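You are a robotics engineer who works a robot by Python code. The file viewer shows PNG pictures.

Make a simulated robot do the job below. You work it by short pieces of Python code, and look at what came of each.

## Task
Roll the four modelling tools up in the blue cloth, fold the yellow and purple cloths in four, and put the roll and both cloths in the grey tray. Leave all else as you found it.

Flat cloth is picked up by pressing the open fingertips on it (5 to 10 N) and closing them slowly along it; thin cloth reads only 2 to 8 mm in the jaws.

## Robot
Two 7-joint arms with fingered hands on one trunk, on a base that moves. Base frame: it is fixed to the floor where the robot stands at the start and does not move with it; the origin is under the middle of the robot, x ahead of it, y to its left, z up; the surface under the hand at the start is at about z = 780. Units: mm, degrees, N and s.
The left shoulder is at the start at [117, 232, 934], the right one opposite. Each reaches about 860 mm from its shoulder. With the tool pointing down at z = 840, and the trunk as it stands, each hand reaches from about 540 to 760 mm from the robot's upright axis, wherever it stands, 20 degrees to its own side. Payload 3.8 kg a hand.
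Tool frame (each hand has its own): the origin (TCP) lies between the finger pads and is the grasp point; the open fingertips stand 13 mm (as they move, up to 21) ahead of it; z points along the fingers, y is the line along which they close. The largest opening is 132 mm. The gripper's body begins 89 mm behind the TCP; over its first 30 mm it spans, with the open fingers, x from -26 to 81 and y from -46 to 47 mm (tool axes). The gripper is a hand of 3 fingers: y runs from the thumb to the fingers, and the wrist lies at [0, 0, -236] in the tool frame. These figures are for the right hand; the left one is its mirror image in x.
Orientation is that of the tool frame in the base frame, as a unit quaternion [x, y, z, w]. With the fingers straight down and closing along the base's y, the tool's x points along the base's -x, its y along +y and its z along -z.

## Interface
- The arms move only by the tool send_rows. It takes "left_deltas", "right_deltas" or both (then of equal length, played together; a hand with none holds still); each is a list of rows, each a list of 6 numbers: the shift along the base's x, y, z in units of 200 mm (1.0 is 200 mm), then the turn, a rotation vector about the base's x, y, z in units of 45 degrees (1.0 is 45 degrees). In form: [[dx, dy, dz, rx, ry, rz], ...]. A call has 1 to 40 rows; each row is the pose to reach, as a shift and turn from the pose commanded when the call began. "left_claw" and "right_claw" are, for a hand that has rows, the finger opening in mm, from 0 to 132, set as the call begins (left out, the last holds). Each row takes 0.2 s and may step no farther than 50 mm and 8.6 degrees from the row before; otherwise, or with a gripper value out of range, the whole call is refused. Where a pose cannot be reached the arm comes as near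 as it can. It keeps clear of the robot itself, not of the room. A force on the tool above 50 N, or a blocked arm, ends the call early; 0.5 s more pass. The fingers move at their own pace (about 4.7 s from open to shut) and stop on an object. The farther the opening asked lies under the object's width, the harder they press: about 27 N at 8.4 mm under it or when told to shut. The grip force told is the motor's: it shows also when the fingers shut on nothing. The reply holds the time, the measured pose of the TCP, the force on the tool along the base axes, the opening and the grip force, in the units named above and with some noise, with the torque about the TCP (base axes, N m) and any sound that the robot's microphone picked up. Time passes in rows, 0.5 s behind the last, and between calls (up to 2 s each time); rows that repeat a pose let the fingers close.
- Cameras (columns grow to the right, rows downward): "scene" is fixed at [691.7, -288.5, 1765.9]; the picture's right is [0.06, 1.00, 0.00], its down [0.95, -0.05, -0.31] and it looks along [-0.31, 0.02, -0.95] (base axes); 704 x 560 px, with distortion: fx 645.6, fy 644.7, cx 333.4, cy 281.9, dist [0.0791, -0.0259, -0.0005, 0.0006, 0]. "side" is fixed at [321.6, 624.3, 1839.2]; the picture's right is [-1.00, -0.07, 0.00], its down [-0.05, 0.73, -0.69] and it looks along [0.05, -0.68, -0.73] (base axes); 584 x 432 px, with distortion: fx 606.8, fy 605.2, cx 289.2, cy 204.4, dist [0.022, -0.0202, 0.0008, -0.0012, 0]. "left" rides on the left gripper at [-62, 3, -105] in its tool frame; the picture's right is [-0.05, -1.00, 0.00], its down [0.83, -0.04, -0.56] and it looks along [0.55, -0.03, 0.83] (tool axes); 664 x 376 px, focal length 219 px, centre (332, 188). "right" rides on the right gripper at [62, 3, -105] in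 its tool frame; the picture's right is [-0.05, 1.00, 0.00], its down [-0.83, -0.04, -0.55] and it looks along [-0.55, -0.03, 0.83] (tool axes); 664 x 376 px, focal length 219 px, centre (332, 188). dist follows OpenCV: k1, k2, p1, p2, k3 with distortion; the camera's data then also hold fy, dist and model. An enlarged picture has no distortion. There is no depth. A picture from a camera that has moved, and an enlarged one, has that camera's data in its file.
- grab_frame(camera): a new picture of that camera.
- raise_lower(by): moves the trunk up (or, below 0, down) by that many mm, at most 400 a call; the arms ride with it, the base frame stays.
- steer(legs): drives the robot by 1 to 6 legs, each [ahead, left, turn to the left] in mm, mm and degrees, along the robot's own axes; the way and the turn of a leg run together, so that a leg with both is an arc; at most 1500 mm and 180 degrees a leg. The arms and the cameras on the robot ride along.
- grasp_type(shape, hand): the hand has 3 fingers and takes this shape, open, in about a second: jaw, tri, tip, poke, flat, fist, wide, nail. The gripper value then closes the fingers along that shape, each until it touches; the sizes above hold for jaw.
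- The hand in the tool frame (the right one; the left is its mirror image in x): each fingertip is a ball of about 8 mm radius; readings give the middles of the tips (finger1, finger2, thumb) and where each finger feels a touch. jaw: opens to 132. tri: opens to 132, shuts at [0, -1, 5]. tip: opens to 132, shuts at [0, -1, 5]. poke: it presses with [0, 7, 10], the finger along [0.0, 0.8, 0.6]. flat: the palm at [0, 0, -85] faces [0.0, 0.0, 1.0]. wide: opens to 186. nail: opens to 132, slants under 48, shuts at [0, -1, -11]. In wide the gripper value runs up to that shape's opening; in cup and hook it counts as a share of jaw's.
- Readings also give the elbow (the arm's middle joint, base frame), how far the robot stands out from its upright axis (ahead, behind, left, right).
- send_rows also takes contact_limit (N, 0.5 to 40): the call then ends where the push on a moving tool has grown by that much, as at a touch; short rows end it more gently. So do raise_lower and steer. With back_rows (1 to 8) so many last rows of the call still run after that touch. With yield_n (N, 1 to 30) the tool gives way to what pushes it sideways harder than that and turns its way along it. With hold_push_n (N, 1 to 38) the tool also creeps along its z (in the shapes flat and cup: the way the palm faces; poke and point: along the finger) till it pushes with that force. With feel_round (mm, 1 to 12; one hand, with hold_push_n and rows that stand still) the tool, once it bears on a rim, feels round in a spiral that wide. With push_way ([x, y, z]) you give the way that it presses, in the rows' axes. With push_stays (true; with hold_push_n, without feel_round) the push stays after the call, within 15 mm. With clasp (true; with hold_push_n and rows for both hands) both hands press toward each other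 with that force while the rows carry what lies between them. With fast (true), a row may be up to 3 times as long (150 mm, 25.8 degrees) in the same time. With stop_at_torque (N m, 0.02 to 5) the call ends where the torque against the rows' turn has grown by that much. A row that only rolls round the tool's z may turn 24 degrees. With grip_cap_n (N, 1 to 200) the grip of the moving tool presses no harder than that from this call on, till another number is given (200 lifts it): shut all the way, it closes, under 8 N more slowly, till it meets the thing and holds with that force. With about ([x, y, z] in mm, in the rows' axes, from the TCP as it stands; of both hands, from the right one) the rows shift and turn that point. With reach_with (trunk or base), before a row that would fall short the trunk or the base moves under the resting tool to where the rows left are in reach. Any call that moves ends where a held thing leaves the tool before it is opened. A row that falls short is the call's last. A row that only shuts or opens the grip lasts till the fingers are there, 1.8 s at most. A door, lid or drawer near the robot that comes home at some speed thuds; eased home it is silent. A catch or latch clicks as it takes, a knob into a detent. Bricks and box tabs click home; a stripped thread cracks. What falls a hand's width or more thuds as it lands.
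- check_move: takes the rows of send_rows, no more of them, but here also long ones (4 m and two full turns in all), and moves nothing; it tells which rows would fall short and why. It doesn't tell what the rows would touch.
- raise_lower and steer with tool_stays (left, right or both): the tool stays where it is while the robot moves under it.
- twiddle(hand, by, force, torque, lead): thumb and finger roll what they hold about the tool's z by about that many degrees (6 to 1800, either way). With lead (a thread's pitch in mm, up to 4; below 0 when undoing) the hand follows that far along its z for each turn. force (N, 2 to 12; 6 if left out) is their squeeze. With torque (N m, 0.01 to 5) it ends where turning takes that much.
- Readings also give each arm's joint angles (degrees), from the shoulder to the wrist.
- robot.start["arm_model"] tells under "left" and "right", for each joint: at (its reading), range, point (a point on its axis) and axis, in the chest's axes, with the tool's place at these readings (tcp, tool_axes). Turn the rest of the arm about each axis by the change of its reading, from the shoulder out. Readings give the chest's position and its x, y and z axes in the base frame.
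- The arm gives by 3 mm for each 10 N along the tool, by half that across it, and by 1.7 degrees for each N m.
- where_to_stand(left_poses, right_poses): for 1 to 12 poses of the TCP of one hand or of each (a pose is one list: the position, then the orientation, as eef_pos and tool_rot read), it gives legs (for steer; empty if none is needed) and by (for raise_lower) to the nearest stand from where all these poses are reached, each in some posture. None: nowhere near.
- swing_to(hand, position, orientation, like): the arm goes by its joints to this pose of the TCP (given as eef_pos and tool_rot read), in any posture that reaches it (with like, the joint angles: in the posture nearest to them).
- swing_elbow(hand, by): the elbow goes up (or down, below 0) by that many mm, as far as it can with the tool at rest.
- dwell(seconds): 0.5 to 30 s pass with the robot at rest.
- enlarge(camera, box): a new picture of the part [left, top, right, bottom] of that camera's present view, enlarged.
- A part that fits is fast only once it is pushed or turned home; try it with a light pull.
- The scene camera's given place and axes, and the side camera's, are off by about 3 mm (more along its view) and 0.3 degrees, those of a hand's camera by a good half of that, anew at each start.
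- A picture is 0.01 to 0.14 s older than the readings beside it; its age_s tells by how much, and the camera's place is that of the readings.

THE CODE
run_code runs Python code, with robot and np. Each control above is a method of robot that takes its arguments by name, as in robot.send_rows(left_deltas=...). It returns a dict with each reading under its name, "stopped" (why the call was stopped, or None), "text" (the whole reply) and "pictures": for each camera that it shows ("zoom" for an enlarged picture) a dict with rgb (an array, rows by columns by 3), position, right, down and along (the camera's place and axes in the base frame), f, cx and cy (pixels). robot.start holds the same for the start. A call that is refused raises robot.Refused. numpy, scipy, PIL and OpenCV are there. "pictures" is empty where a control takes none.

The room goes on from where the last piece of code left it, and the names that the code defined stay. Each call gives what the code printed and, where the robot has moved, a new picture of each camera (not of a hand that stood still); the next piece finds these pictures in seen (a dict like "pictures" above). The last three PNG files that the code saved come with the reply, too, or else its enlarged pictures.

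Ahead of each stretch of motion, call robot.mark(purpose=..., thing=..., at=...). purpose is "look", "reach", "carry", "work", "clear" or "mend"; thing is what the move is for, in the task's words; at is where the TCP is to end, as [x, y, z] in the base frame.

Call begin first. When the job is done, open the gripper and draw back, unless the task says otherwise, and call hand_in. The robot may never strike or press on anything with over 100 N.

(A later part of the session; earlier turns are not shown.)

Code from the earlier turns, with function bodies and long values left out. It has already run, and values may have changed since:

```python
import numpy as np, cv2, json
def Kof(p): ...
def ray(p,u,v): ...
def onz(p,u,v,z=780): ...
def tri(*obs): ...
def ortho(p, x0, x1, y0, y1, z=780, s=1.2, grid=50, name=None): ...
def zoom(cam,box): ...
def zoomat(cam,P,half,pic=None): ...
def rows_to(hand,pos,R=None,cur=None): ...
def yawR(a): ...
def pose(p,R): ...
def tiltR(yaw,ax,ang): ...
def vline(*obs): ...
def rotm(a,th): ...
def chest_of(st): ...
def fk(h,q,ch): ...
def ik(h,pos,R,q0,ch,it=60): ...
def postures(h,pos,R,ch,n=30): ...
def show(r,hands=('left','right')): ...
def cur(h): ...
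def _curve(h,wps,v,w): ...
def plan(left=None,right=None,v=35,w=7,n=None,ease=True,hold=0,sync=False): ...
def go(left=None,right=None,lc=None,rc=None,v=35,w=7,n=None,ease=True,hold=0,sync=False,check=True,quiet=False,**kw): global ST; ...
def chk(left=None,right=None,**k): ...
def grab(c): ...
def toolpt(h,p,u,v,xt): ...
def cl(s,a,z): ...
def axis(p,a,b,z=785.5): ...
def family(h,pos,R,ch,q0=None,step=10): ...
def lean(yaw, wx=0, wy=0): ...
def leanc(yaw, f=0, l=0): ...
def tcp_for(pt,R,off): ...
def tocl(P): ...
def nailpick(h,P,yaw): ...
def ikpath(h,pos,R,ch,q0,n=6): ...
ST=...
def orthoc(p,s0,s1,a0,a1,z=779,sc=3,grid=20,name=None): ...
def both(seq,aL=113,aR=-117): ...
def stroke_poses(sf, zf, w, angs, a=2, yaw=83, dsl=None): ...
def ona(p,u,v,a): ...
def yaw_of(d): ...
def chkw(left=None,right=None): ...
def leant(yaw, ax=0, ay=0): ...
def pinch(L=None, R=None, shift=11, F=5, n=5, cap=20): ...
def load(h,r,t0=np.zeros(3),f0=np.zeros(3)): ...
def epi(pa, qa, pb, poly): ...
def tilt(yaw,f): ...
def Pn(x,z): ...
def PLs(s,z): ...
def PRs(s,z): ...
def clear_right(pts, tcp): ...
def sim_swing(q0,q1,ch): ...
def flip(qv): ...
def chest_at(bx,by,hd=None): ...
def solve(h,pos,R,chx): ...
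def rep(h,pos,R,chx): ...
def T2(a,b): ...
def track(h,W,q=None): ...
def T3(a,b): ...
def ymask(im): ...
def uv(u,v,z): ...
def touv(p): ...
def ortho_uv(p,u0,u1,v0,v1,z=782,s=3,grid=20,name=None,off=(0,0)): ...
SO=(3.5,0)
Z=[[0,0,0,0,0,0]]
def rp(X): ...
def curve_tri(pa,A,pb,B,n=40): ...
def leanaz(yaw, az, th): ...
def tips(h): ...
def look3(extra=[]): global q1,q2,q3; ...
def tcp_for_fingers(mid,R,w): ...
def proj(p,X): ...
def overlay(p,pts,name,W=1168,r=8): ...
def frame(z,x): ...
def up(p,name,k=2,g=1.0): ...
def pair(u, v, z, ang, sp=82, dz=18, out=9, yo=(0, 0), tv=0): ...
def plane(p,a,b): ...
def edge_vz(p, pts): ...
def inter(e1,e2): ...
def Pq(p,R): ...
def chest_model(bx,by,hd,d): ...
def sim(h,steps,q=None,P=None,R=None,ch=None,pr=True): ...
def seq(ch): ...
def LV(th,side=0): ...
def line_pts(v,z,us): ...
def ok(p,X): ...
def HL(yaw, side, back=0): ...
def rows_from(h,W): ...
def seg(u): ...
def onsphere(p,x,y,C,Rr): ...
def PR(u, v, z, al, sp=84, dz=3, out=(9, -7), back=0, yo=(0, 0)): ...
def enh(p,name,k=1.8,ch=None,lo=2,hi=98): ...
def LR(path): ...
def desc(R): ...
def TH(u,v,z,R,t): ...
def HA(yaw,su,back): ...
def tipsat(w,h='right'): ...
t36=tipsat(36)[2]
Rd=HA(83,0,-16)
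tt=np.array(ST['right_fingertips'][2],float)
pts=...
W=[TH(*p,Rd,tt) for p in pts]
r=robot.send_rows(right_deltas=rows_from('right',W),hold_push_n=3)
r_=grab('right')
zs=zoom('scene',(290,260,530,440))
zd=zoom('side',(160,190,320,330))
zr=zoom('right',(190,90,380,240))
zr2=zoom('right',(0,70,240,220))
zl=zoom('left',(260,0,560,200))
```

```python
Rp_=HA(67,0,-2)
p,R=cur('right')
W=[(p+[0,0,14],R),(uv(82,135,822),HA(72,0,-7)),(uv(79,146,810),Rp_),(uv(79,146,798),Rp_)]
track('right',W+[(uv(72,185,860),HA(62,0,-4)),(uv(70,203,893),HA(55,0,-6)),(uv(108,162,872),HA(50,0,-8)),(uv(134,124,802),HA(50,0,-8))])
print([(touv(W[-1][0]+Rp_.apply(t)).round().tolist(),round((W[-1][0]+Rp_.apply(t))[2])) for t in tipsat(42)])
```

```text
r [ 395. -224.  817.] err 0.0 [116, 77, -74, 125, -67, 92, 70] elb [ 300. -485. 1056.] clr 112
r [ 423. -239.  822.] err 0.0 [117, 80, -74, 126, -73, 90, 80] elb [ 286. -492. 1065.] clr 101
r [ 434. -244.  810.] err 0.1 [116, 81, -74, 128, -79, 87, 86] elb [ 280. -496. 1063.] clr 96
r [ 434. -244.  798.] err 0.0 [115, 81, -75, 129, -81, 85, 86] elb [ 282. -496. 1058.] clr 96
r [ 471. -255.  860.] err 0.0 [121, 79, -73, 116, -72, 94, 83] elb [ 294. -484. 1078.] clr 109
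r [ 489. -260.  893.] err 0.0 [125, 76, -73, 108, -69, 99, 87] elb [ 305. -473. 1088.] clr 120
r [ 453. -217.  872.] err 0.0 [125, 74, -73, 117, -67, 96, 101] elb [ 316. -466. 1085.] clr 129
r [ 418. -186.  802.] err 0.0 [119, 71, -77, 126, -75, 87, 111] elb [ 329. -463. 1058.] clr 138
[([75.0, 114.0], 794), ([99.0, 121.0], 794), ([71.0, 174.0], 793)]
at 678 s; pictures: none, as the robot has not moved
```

```python
W=[(p+[0,0,12],R),(uv(82,135,818),HA(72,0,-7)),(uv(79,147,808),Rp_),(uv(79,148,801),Rp_)]
robot.mark(purpose='reach',thing='purple cloth',at=W[-1][0].tolist())
r=go(None,W,rc=42,v=16)
print([ (touv(t).round(0).tolist(),round(t[2])) for t in tips('right')])
r_=grab('right'); ortho_uv(r_,20,200,70,280,z=782,s=4,grid=20,name='c.png')
```

```text
t 680.0 stopped None
right pos [435.3, -244.6, 799.3] z [-0.04  0.   -1.  ] y [-0.92  0.4   0.04] w 43.2 gf 0.0 F [-0.3, 0.5, -0.7] elb [282.0, -496.1, 1056.1] q [114, 81, -74, 128, -80, 86, 86]
  >> ["right joints allow a turn about the tool's z of: [80.0, -260.0]", 'stops so far: 2']
[([75.0, 117.0], 795), ([98.0, 123.0], 795), ([69.0, 178.0], 794)]
at 680 s; pictures: scene, right, side, c.png
```

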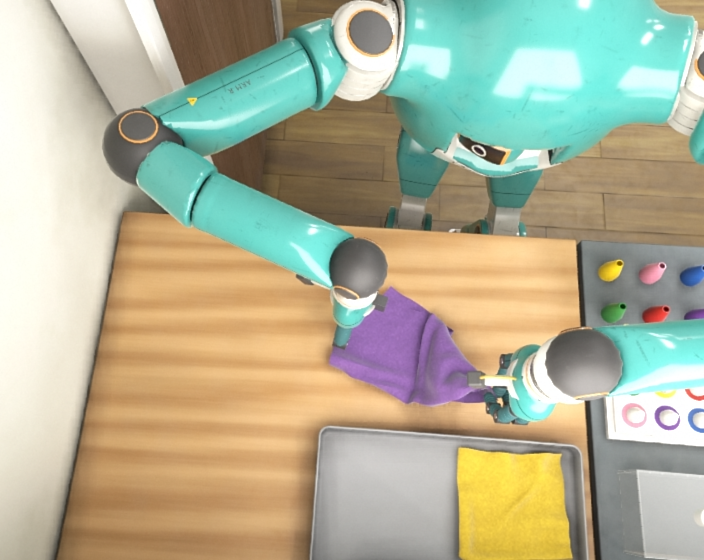

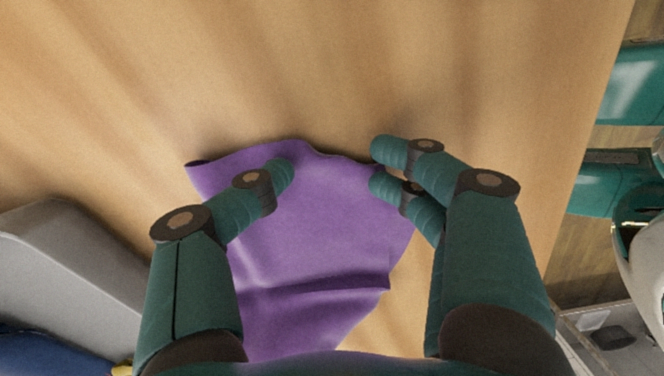

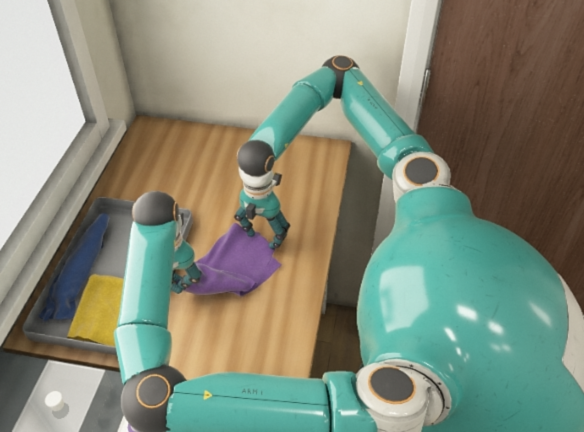

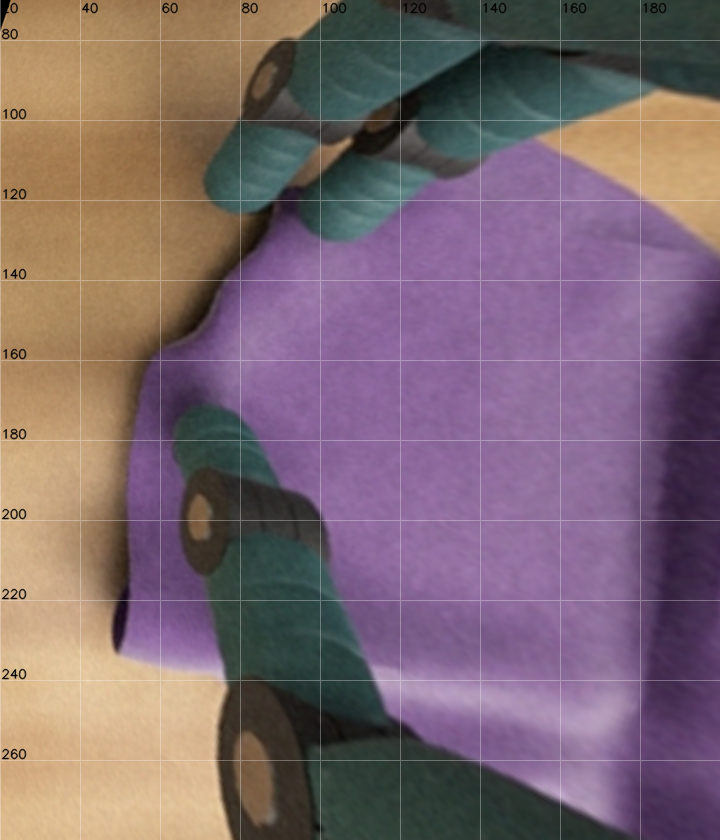

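```python
robot.mark(purpose='reach',thing='purple cloth',at=uv(79,148,796).tolist())
r=robot.send_rows(right_deltas=Z*4,hold_push_n=5); ST.update(r); show(r,['right'])
r=robot.send_rows(right_deltas=Z*10,right_claw=0,hold_push_n=5,grip_cap_n=20); ST.update(r); show(r,['right'])
print(ST['right_fingertips'],ST['left_fingertips'])
r_=grab('right'); ortho_uv(r_,20,200,70,280,z=782,s=4,grid=20,name='c.png')
zr=zoom('right',(200,90,440,230)); up(zr,'b.png',1.6,g=0.8)
zd=zoom('side',(160,190,320,330)); up(zd,'a.png',1.6)
```

```text
t 681.2 stopped None
right pos [435.2, -244.8, 795.1] z [-0.03  0.   -1.  ] y [-0.92  0.39  0.03] w 43.2 gf 0.1 F [-0.2, -0.7, 6.2] elb [282.0, -496.1, 1054.0] q [114, 80, -74, 128, -81, 86, 86]
t 685.8 stopped None
right pos [434.8, -243.8, 795.6] z [-0.03  0.01 -1.  ] y [-0.92  0.39  0.03] w 0.0 gf 19.3 F [-0.6, 0.1, 3.3] elb [282.0, -496.1, 1054.0] q [113, 81, -74, 128, -81, 86, 86]
[[12.3, 0.8, 4.4], [-11.1, 6.2, 6.6], [0.5, -7.5, 4.3]] [[-11.4, 3.7, 6.9], [12.1, 0.3, 3.2], [0.5, -5.4, 4.7]]
at 686 s; pictures: scene, right, side, c.png, b.png, a.png
```

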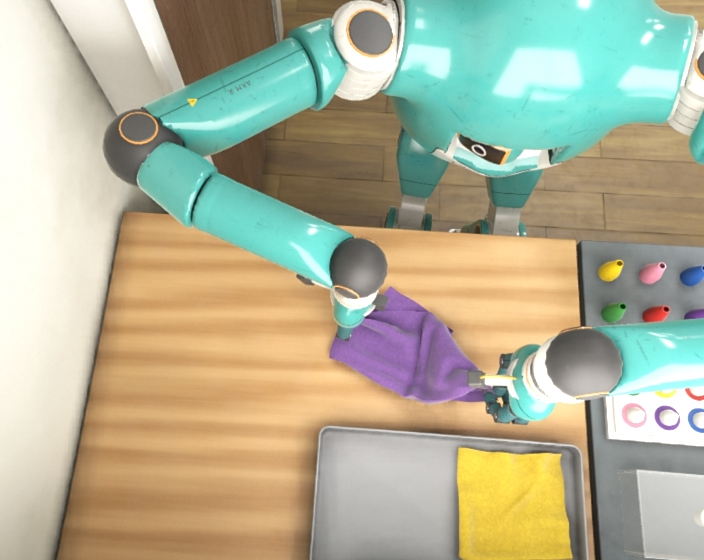

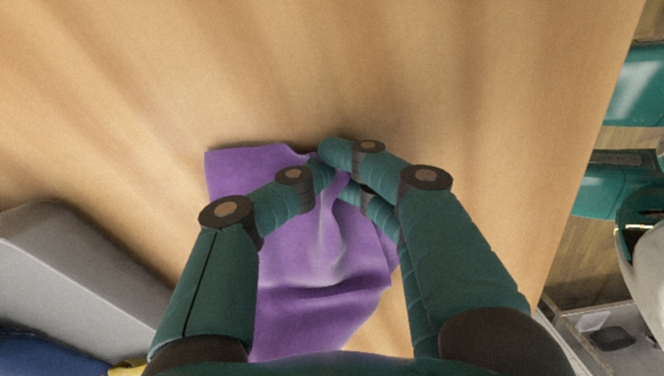

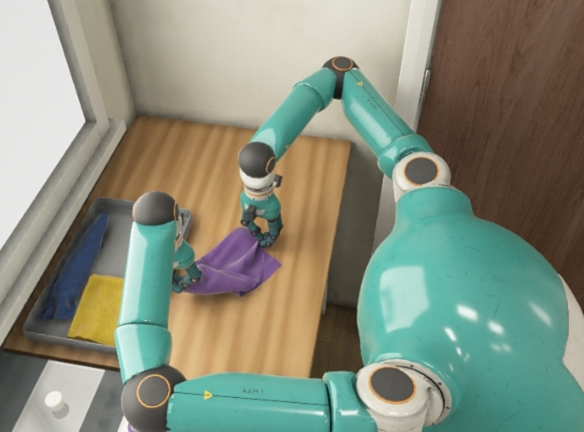

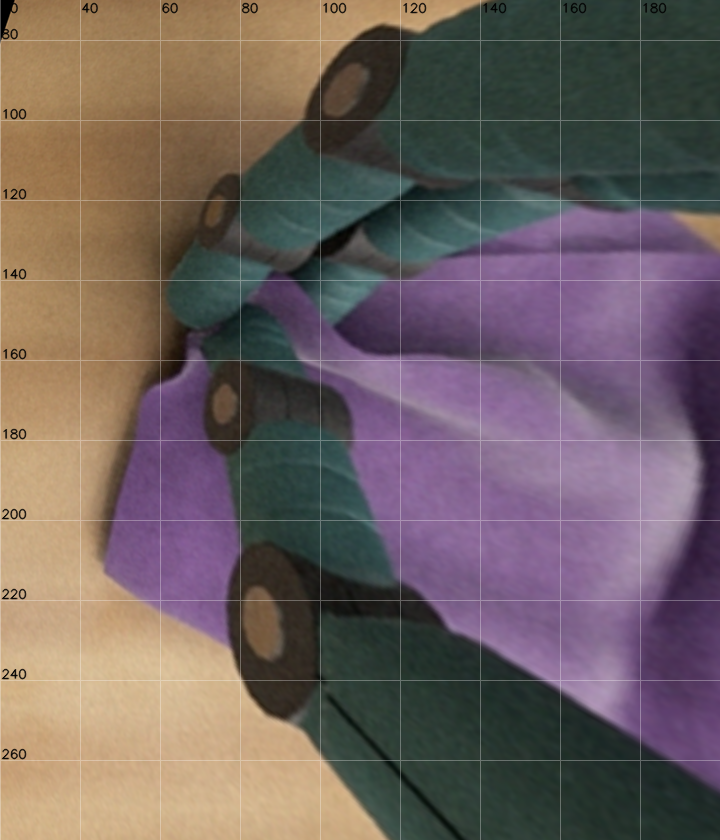

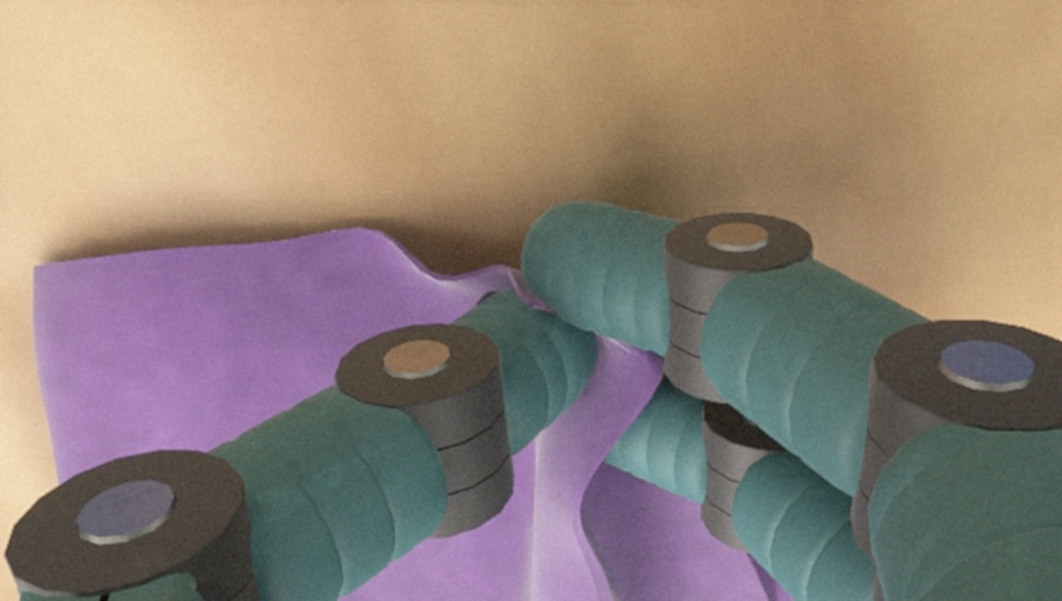

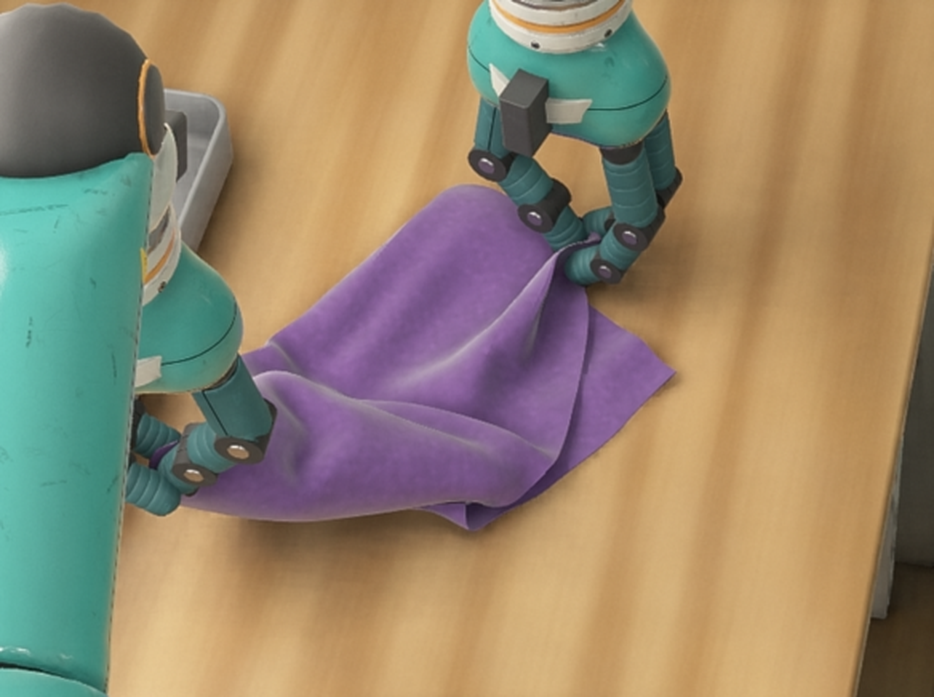

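```python
W=[(uv(77,156,822),HA(66,0,-2)),(uv(72,178,858),HA(62,0,-4)),(uv(68,196,880),HA(58,0,-6))]
robot.mark(purpose='mend',thing='purple cloth',at=W[-1][0].tolist())
r=go(None,W,v=16)
print(ST['right_fingertips'])
r_=grab('right'); ortho_uv(r_,20,200,70,280,z=782,s=4,grid=20,name='c.png')
zr=zoom('right',(200,40,520,260)); up(zr,'b.png',1.6,g=0.8)
zd=zoom('side',(160,180,320,320)); up(zd,'a.png',1.6)
```

```text
t 687.8 stopped None
right pos [481.1, -261.0, 877.7] z [-0.11  0.01 -0.99] y [-0.84  0.53  0.1 ] w 0.0 gf 19.6 F [-0.5, 0.5, -0.7] elb [301.9, -479.1, 1076.9] q [121, 77, -70, 111, -70, 99, 85]
  >> ["right joints allow a turn about the tool's z of: [90.0, -260.0]", 'stops so far: 2']
[[12.1, 0.0, 4.7], [-11.1, 6.2, 6.6], [0.5, -7.5, 4.3]]
at 688 s; pictures: scene, right, side, c.png, b.png, a.png
```

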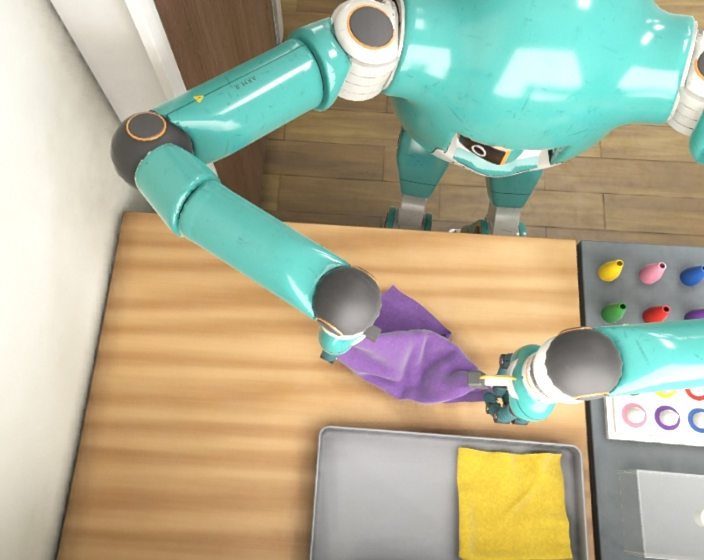

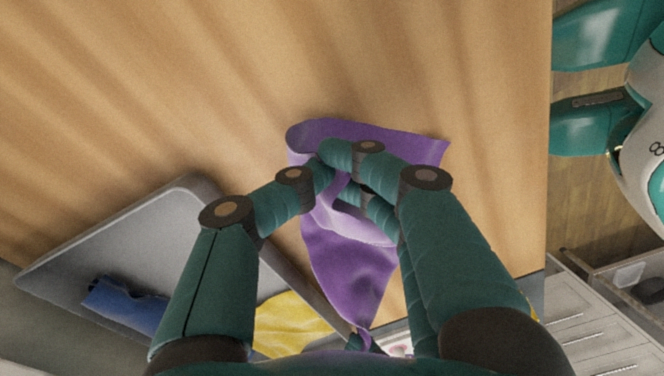

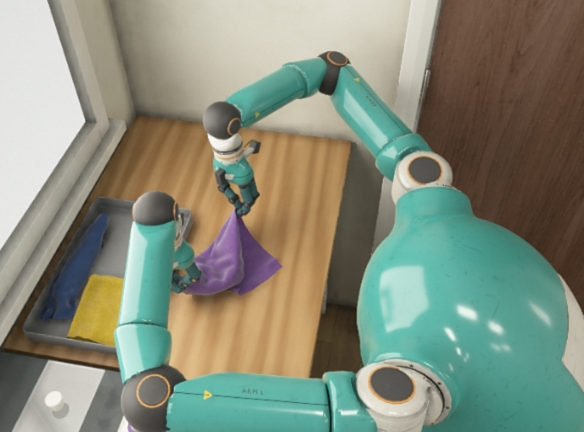

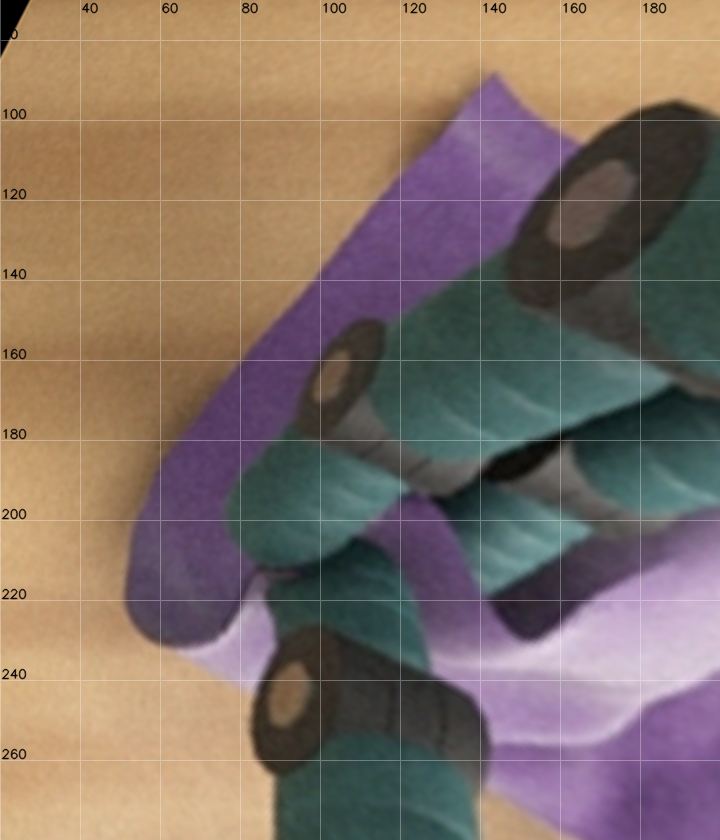

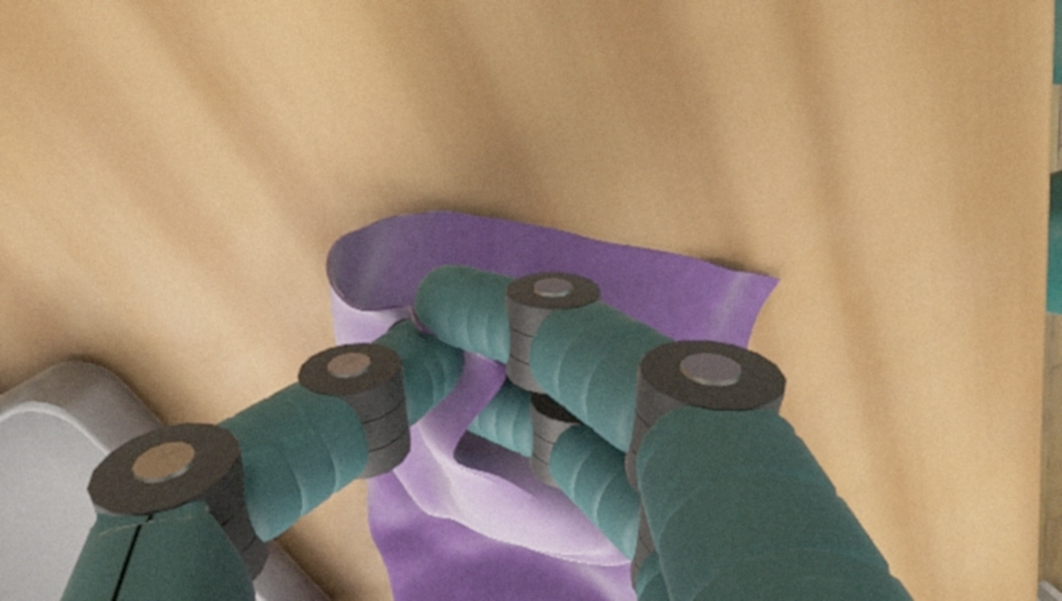

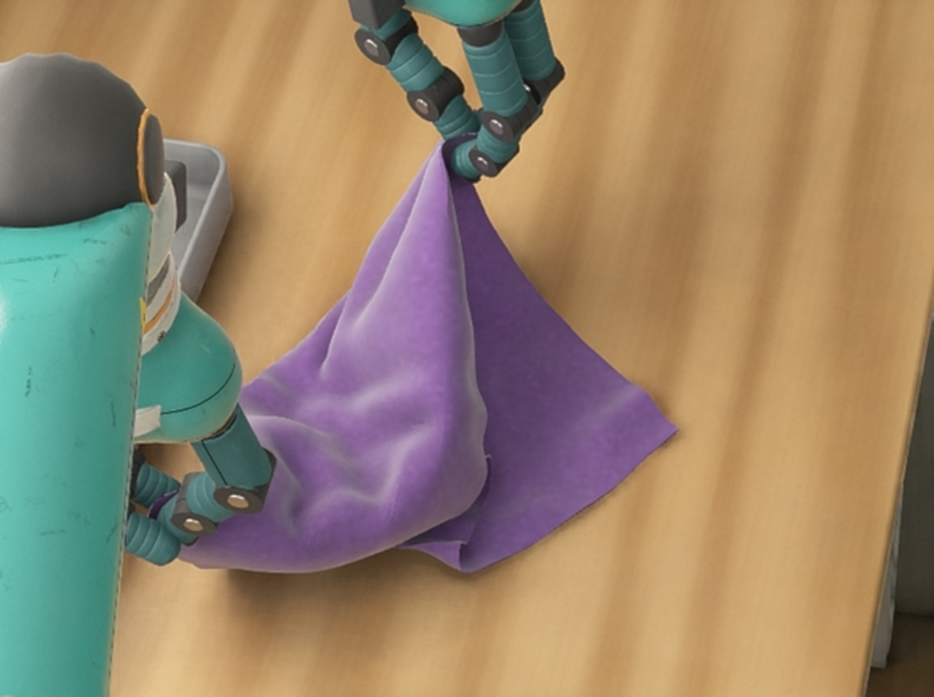

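```python
W=[(uv(92,168,858),HA(52,0,-6)),(uv(108,147,824),HA(46,0,-5)),(uv(113,141,804),HA(44,0,-4))]
track('right',W)
robot.mark(purpose='mend',thing='purple cloth',at=W[-1][0].tolist())
r=go(None,W,v=16)
r_=grab('right'); ortho_uv(r_,20,200,70,280,z=782,s=4,grid=20,name='c.png')
zs=zoom('scene',(290,260,530,440)); ortho_uv(zs,0,330,70,330,z=783,s=3.2,grid=20,name='b.png',off=SO)
zd=zoom('side',(160,180,320,320)); up(zd,'a.png',1.6)
```

```text
r [ 457. -233.  858.] err 0.0 [121, 76, -71, 118, -71, 95, 98] elb [ 305. -477. 1073.] clr 118
r [ 438. -215.  824.] err 0.0 [118, 75, -73, 125, -75, 90, 110] elb [ 310. -477. 1063.] clr 121
r [ 433. -209.  804.] err 0.1 [117, 74, -75, 127, -78, 87, 114] elb [ 312. -477. 1055.] clr 123
t 689.8 stopped None
right pos [433.3, -209.0, 803.7] z [-0.07  0.01 -1.  ] y [-0.69  0.72  0.06] w 0.0 gf 19.7 F [-0.3, 0.3, -0.7] elb [310.9, -477.0, 1057.2] q [117, 75, -75, 127, -78, 87, 114]
  >> ["right joints allow a turn about the tool's z of: [60.0, -280.0]", 'stops so far: 2']
at 690 s; pictures: scene, right, side, c.png, b.png, a.png
```

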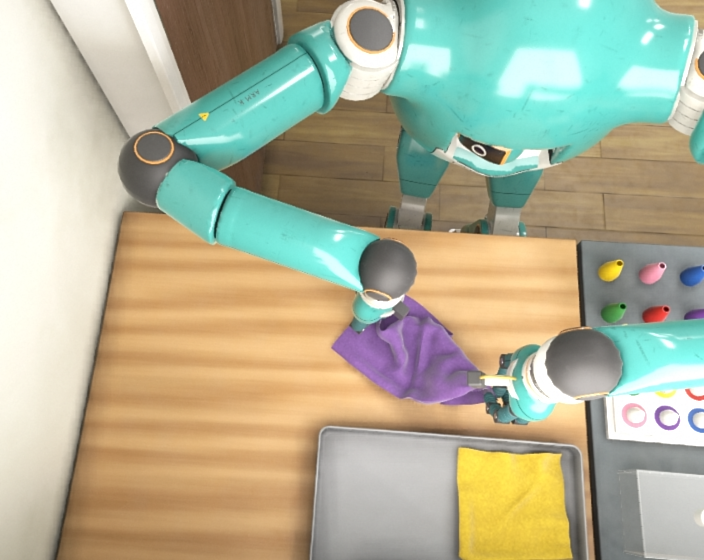

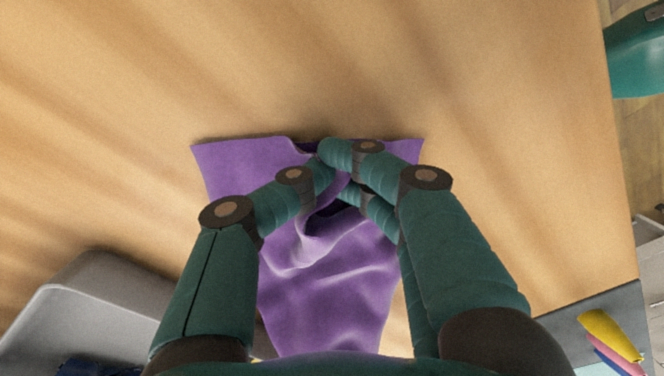

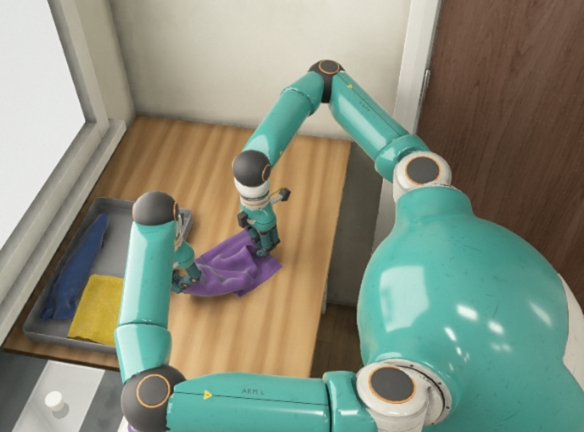

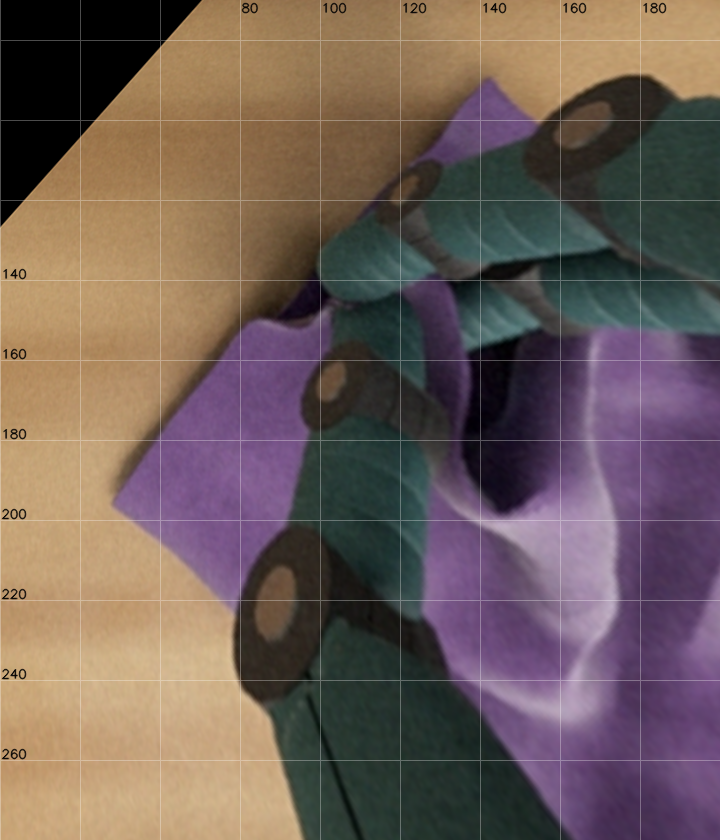

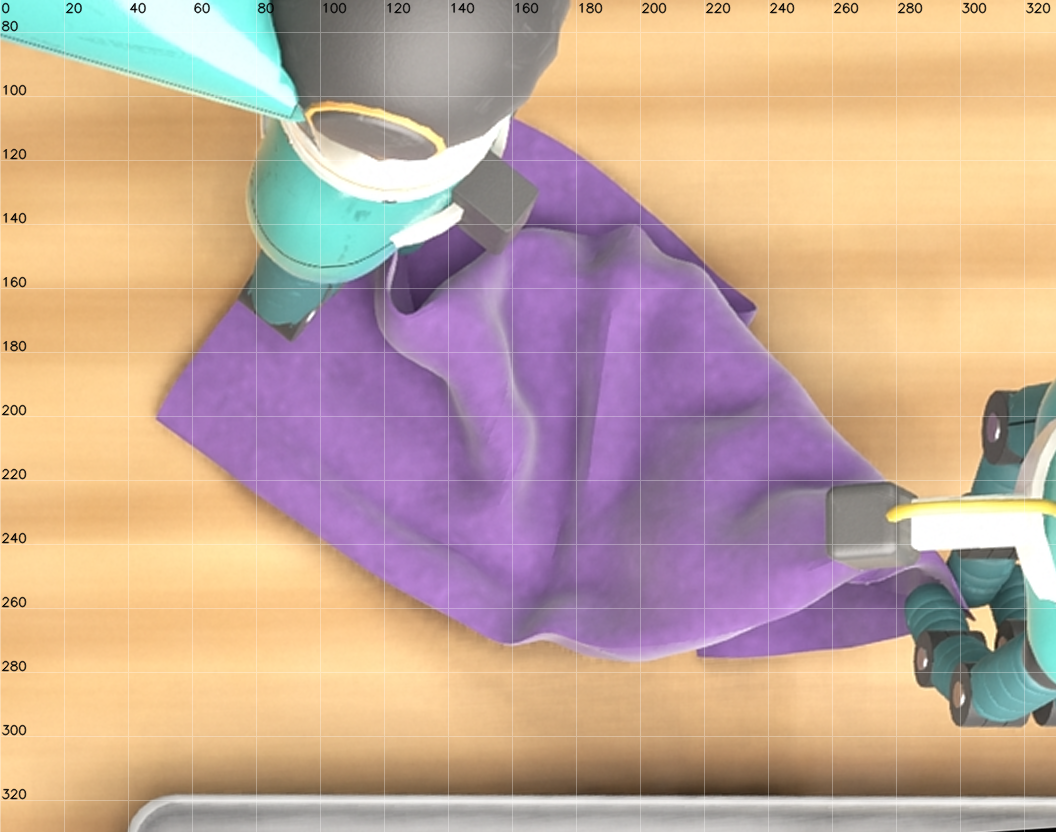

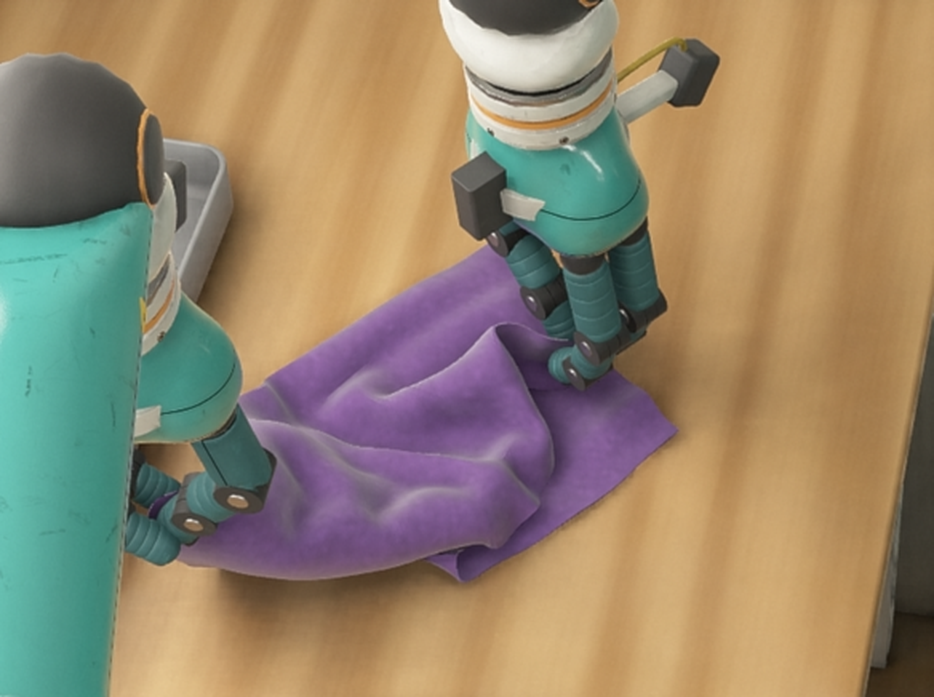

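```python
p,R=cur('right')
Rq=HA(138.5,0,-2)
W0=[(p+[0,0,dz],R) for dz in(0,1,2,5)]
W=[(uv(110,145,826),HA(54,0,-4)),(uv(92,185,840),HA(100,0,-3)),(uv(81,210,822),Rq),(uv(81,211,802),Rq)]
track('right',W)
print([(touv(W[-1][0]+Rq.apply(t)).round().tolist(),round((W[-1][0]+Rq.apply(t))[2])) for t in tipsat(38)])
robot.mark(purpose='clear',thing='purple cloth',at=W0[-1][0].tolist())
r=robot.send_rows(right_deltas=rows_from('right',W0),right_claw=38); ST.update(r); show(r,['right'])
robot.mark(purpose='reach',thing='purple cloth',at=W[-1][0].tolist())
r=go(None,W,v=20,w=7.8)
print([ (touv(t).round(0).tolist(),round(t[2])) for t in tips('right')])
r_=grab('right'); ortho_uv(r_,20,200,70,280,z=782,s=4,grid=20,name='c.png')
zd=zoom('side',(160,180,320,320)); up(zd,'a.png',1.6)
```

```text
r [ 436. -213.  826.] err 0.1 [119, 75, -73, 126, -75, 89, 103] elb [ 309. -477. 1065.] clr 121
r [ 474. -235.  840.] err 0.0 [117, 75, -70, 118, -76, 93, 49] elb [ 309. -478. 1061.] clr 121
r [ 497. -249.  822.] err 0.0 [113, 74, -69, 114, -80, 92, 7] elb [ 312. -478. 1046.] clr 122
r [ 498. -250.  802.] err 0.0 [111, 74, -70, 114, -82, 90, 7] elb [ 313. -479. 1038.] clr 122
[([52.0, 205.0], 797), ([65.0, 185.0], 798), ([104.0, 226.0], 797)]
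t 691.6 stopped None
right pos [432.8, -209.5, 809.4] z [-0.07  0.01 -1.  ] y [-0.69  0.72  0.06] w 38.9 gf 0.1 F [-0.6, 0.5, -0.9] elb [311.0, -476.9, 1059.0] q [117, 75, -75, 127, -78, 87, 114]
t 695.0 stopped None
right pos [499.0, -249.7, 801.3] z [-0.04  0.   -1.  ] y [-0.66 -0.75  0.02] w 38.9 gf 0.1 F [-0.4, 0.4, -0.4] elb [313.0, -478.1, 1037.0] q [111, 73, -70, 114, -83, 90, 7]
  >> ["right joints allow a turn about the tool's z of: [160.0, -180.0]", 'stops so far: 2']
[([52.0, 206.0], 797), ([65.0, 186.0], 797), ([104.0, 227.0], 797)]
at 695 s; pictures: scene, right, side, c.png, a.png
```

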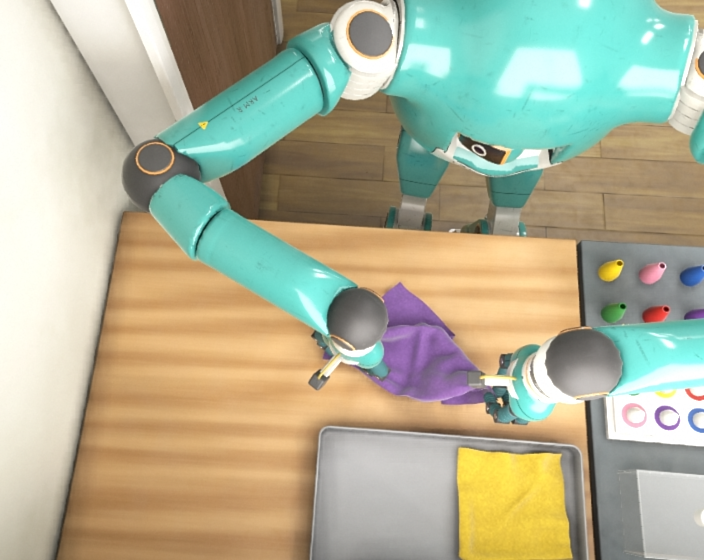

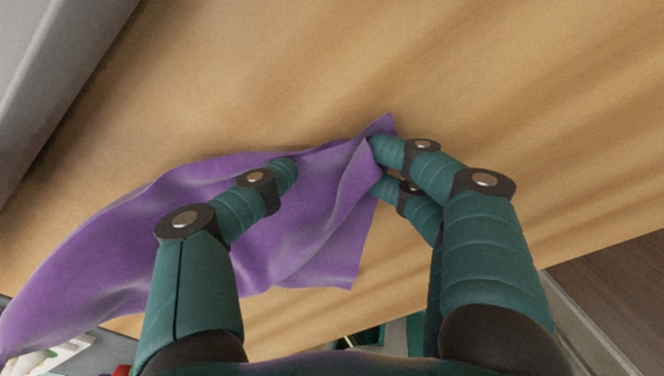

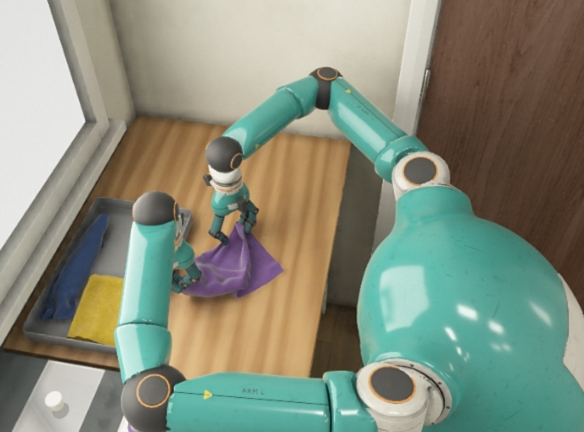

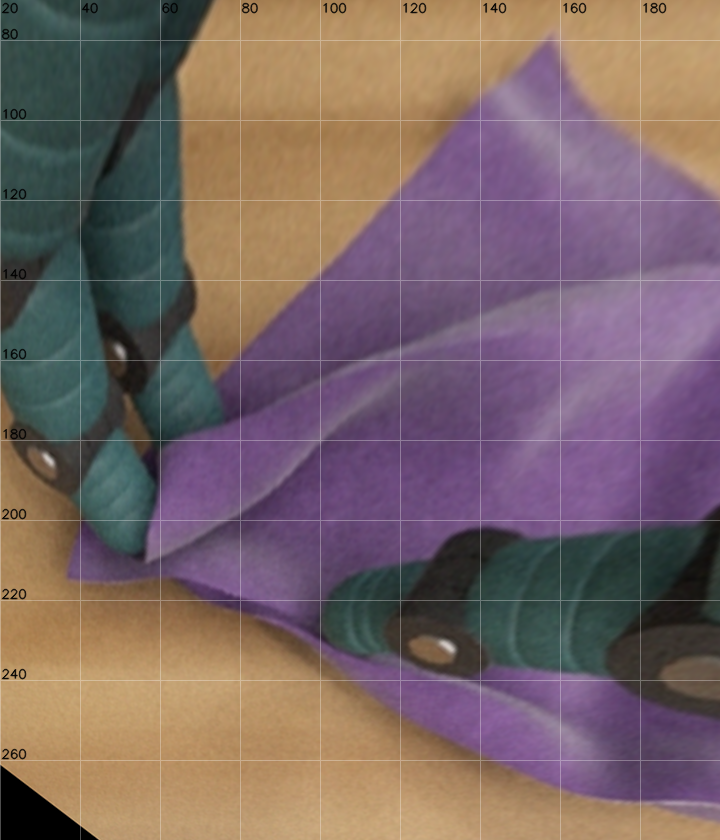

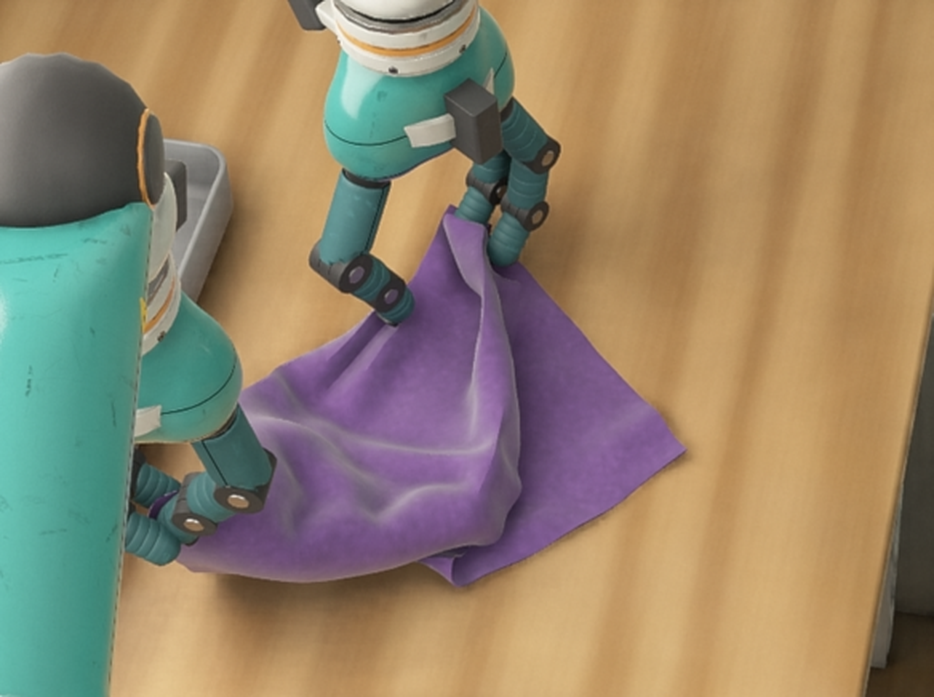

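```python
zr=zoom('right',(290,90,470,230)); up(zr,'b.png',1.6,g=0.8)
zd=zoom('side',(210,205,275,260)); up(zd,'a.png',1.8,g=0.8)
zs=zoom('scene',(290,260,530,440)); ortho_uv(zs,0,330,70,330,z=783,s=3.2,grid=20,name='c.png',off=SO)
print(ST['right_fingertips'],[l for l in r['text'].split('\n') if 'touch' in l])
```

```text
[[11.9, 26.9, 4.8], [-11.6, 27.5, 5.3], [-0.4, -27.9, 4.1]] []
at 695 s; pictures: b.png, a.png, c.png
```

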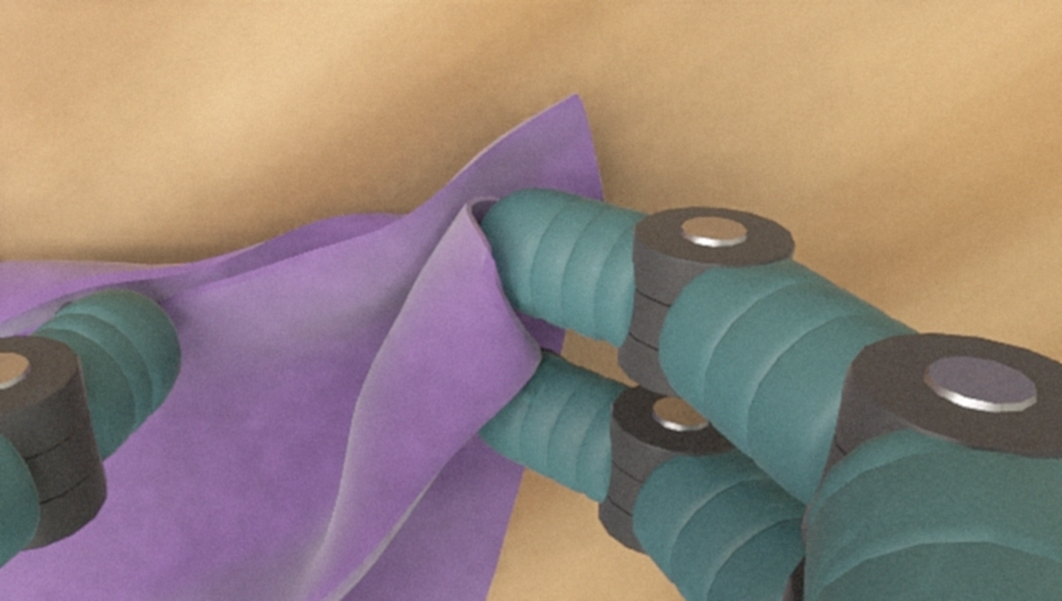

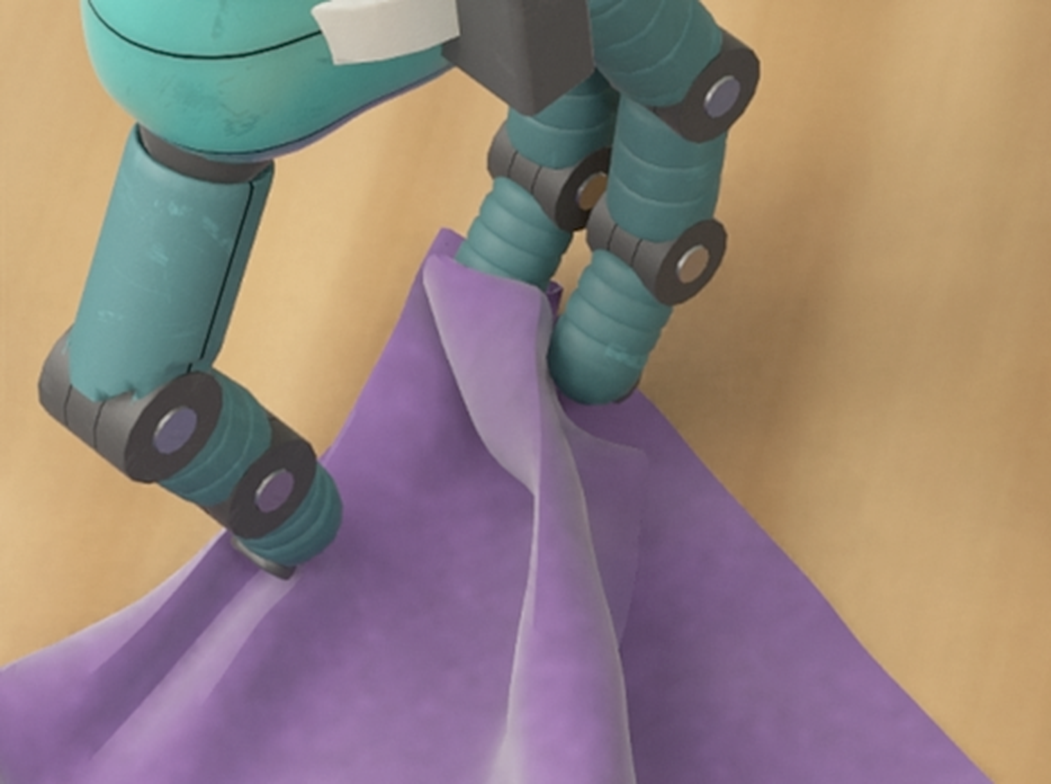

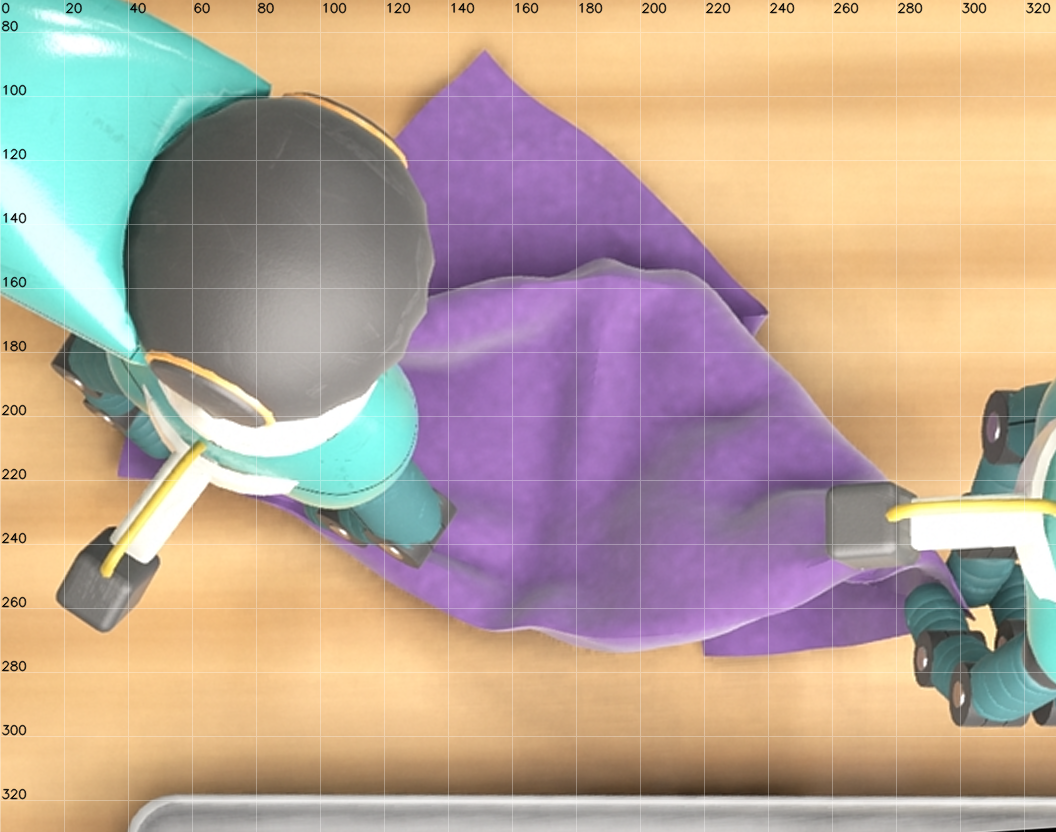

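```python
g=(np.array(ST['right_fingertips'][0])+np.array(ST['right_fingertips'][1]))/2
Re=HL(53,0,-9); print(desc(Re))
W=[TH(62,191,828,HA(127,0,-3),g),TH(80,168,872,HA(97,0,-5),g),TH(108,140,872,HA(72,0,-7),g),TH(132,118,834,HL(56,0,-9),g),TH(141,111,808,Re,g)]
track('right',W)
for p,R in W: print([(touv(p+R.apply(t)).round().tolist(),round((p+R.apply(t))[2])) for t in ST['right_fingertips']])
robot.mark(purpose='mend',thing='purple cloth',at=W[-1][0].tolist())
r=go(None,W,v=16,w=7.5)
r_=grab('right'); ortho_uv(r_,20,200,70,280,z=782,s=4,grid=20,name='c.png')
zs=zoom('scene',(290,260,530,440)); ortho_uv(zs,0,330,70,330,z=783,s=3.2,grid=20,name='b.png',off=SO)
zd=zoom('side',(160,180,320,320)); up(zd,'a.png',1.6)
```

```text
side -4.5 back -7.8 yawy 53.0
r [ 498. -250.  832.] err 0.1 [115, 74, -69, 112, -79, 94, 18] elb [ 314. -476. 1051.] clr 124
r [ 483. -242.  875.] err 0.1 [120, 74, -69, 112, -72, 98, 49] elb [ 313. -472. 1073.] clr 125
r [ 457. -222.  874.] err 0.1 [123, 74, -71, 116, -69, 97, 79] elb [ 314. -469. 1080.] clr 127
r [ 435. -203.  835.] err 0.0 [119, 75, -73, 123, -70, 88, 97] elb [ 308. -477. 1067.] clr 120
r [ 429. -194.  809.] err 0.1 [116, 75, -75, 125, -73, 85, 102] elb [ 311. -477. 1056.] clr 122
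[([54.0, 199.0], 828), ([70.0, 182.0], 828), ([101.0, 230.0], 827)]
[([69.0, 171.0], 872), ([91.0, 165.0], 872), ([94.0, 221.0], 868)]
[([96.0, 138.0], 872), ([120.0, 142.0], 872), ([98.0, 194.0], 866)]
[([121.0, 113.0], 834), ([143.0, 123.0], 834), ([108.0, 167.0], 826)]
[([131.0, 105.0], 808), ([151.0, 116.0], 808), ([114.0, 158.0], 800)]
t 698.7 stopped None
right pos [428.5, -193.6, 808.5] z [-0.12  0.09 -0.99] y [-0.79  0.59  0.15] w 38.9 gf 0.1 F [-0.3, 0.3, -0.4] elb [312.0, -476.0, 1056.1] q [117, 74, -75, 125, -74, 84, 103]
  >> ["right joints allow a turn about the tool's z of: [70.0, -280.0]", 'stops so far: 2']
at 699 s; pictures: scene, right, side, c.png, b.png, a.png
```

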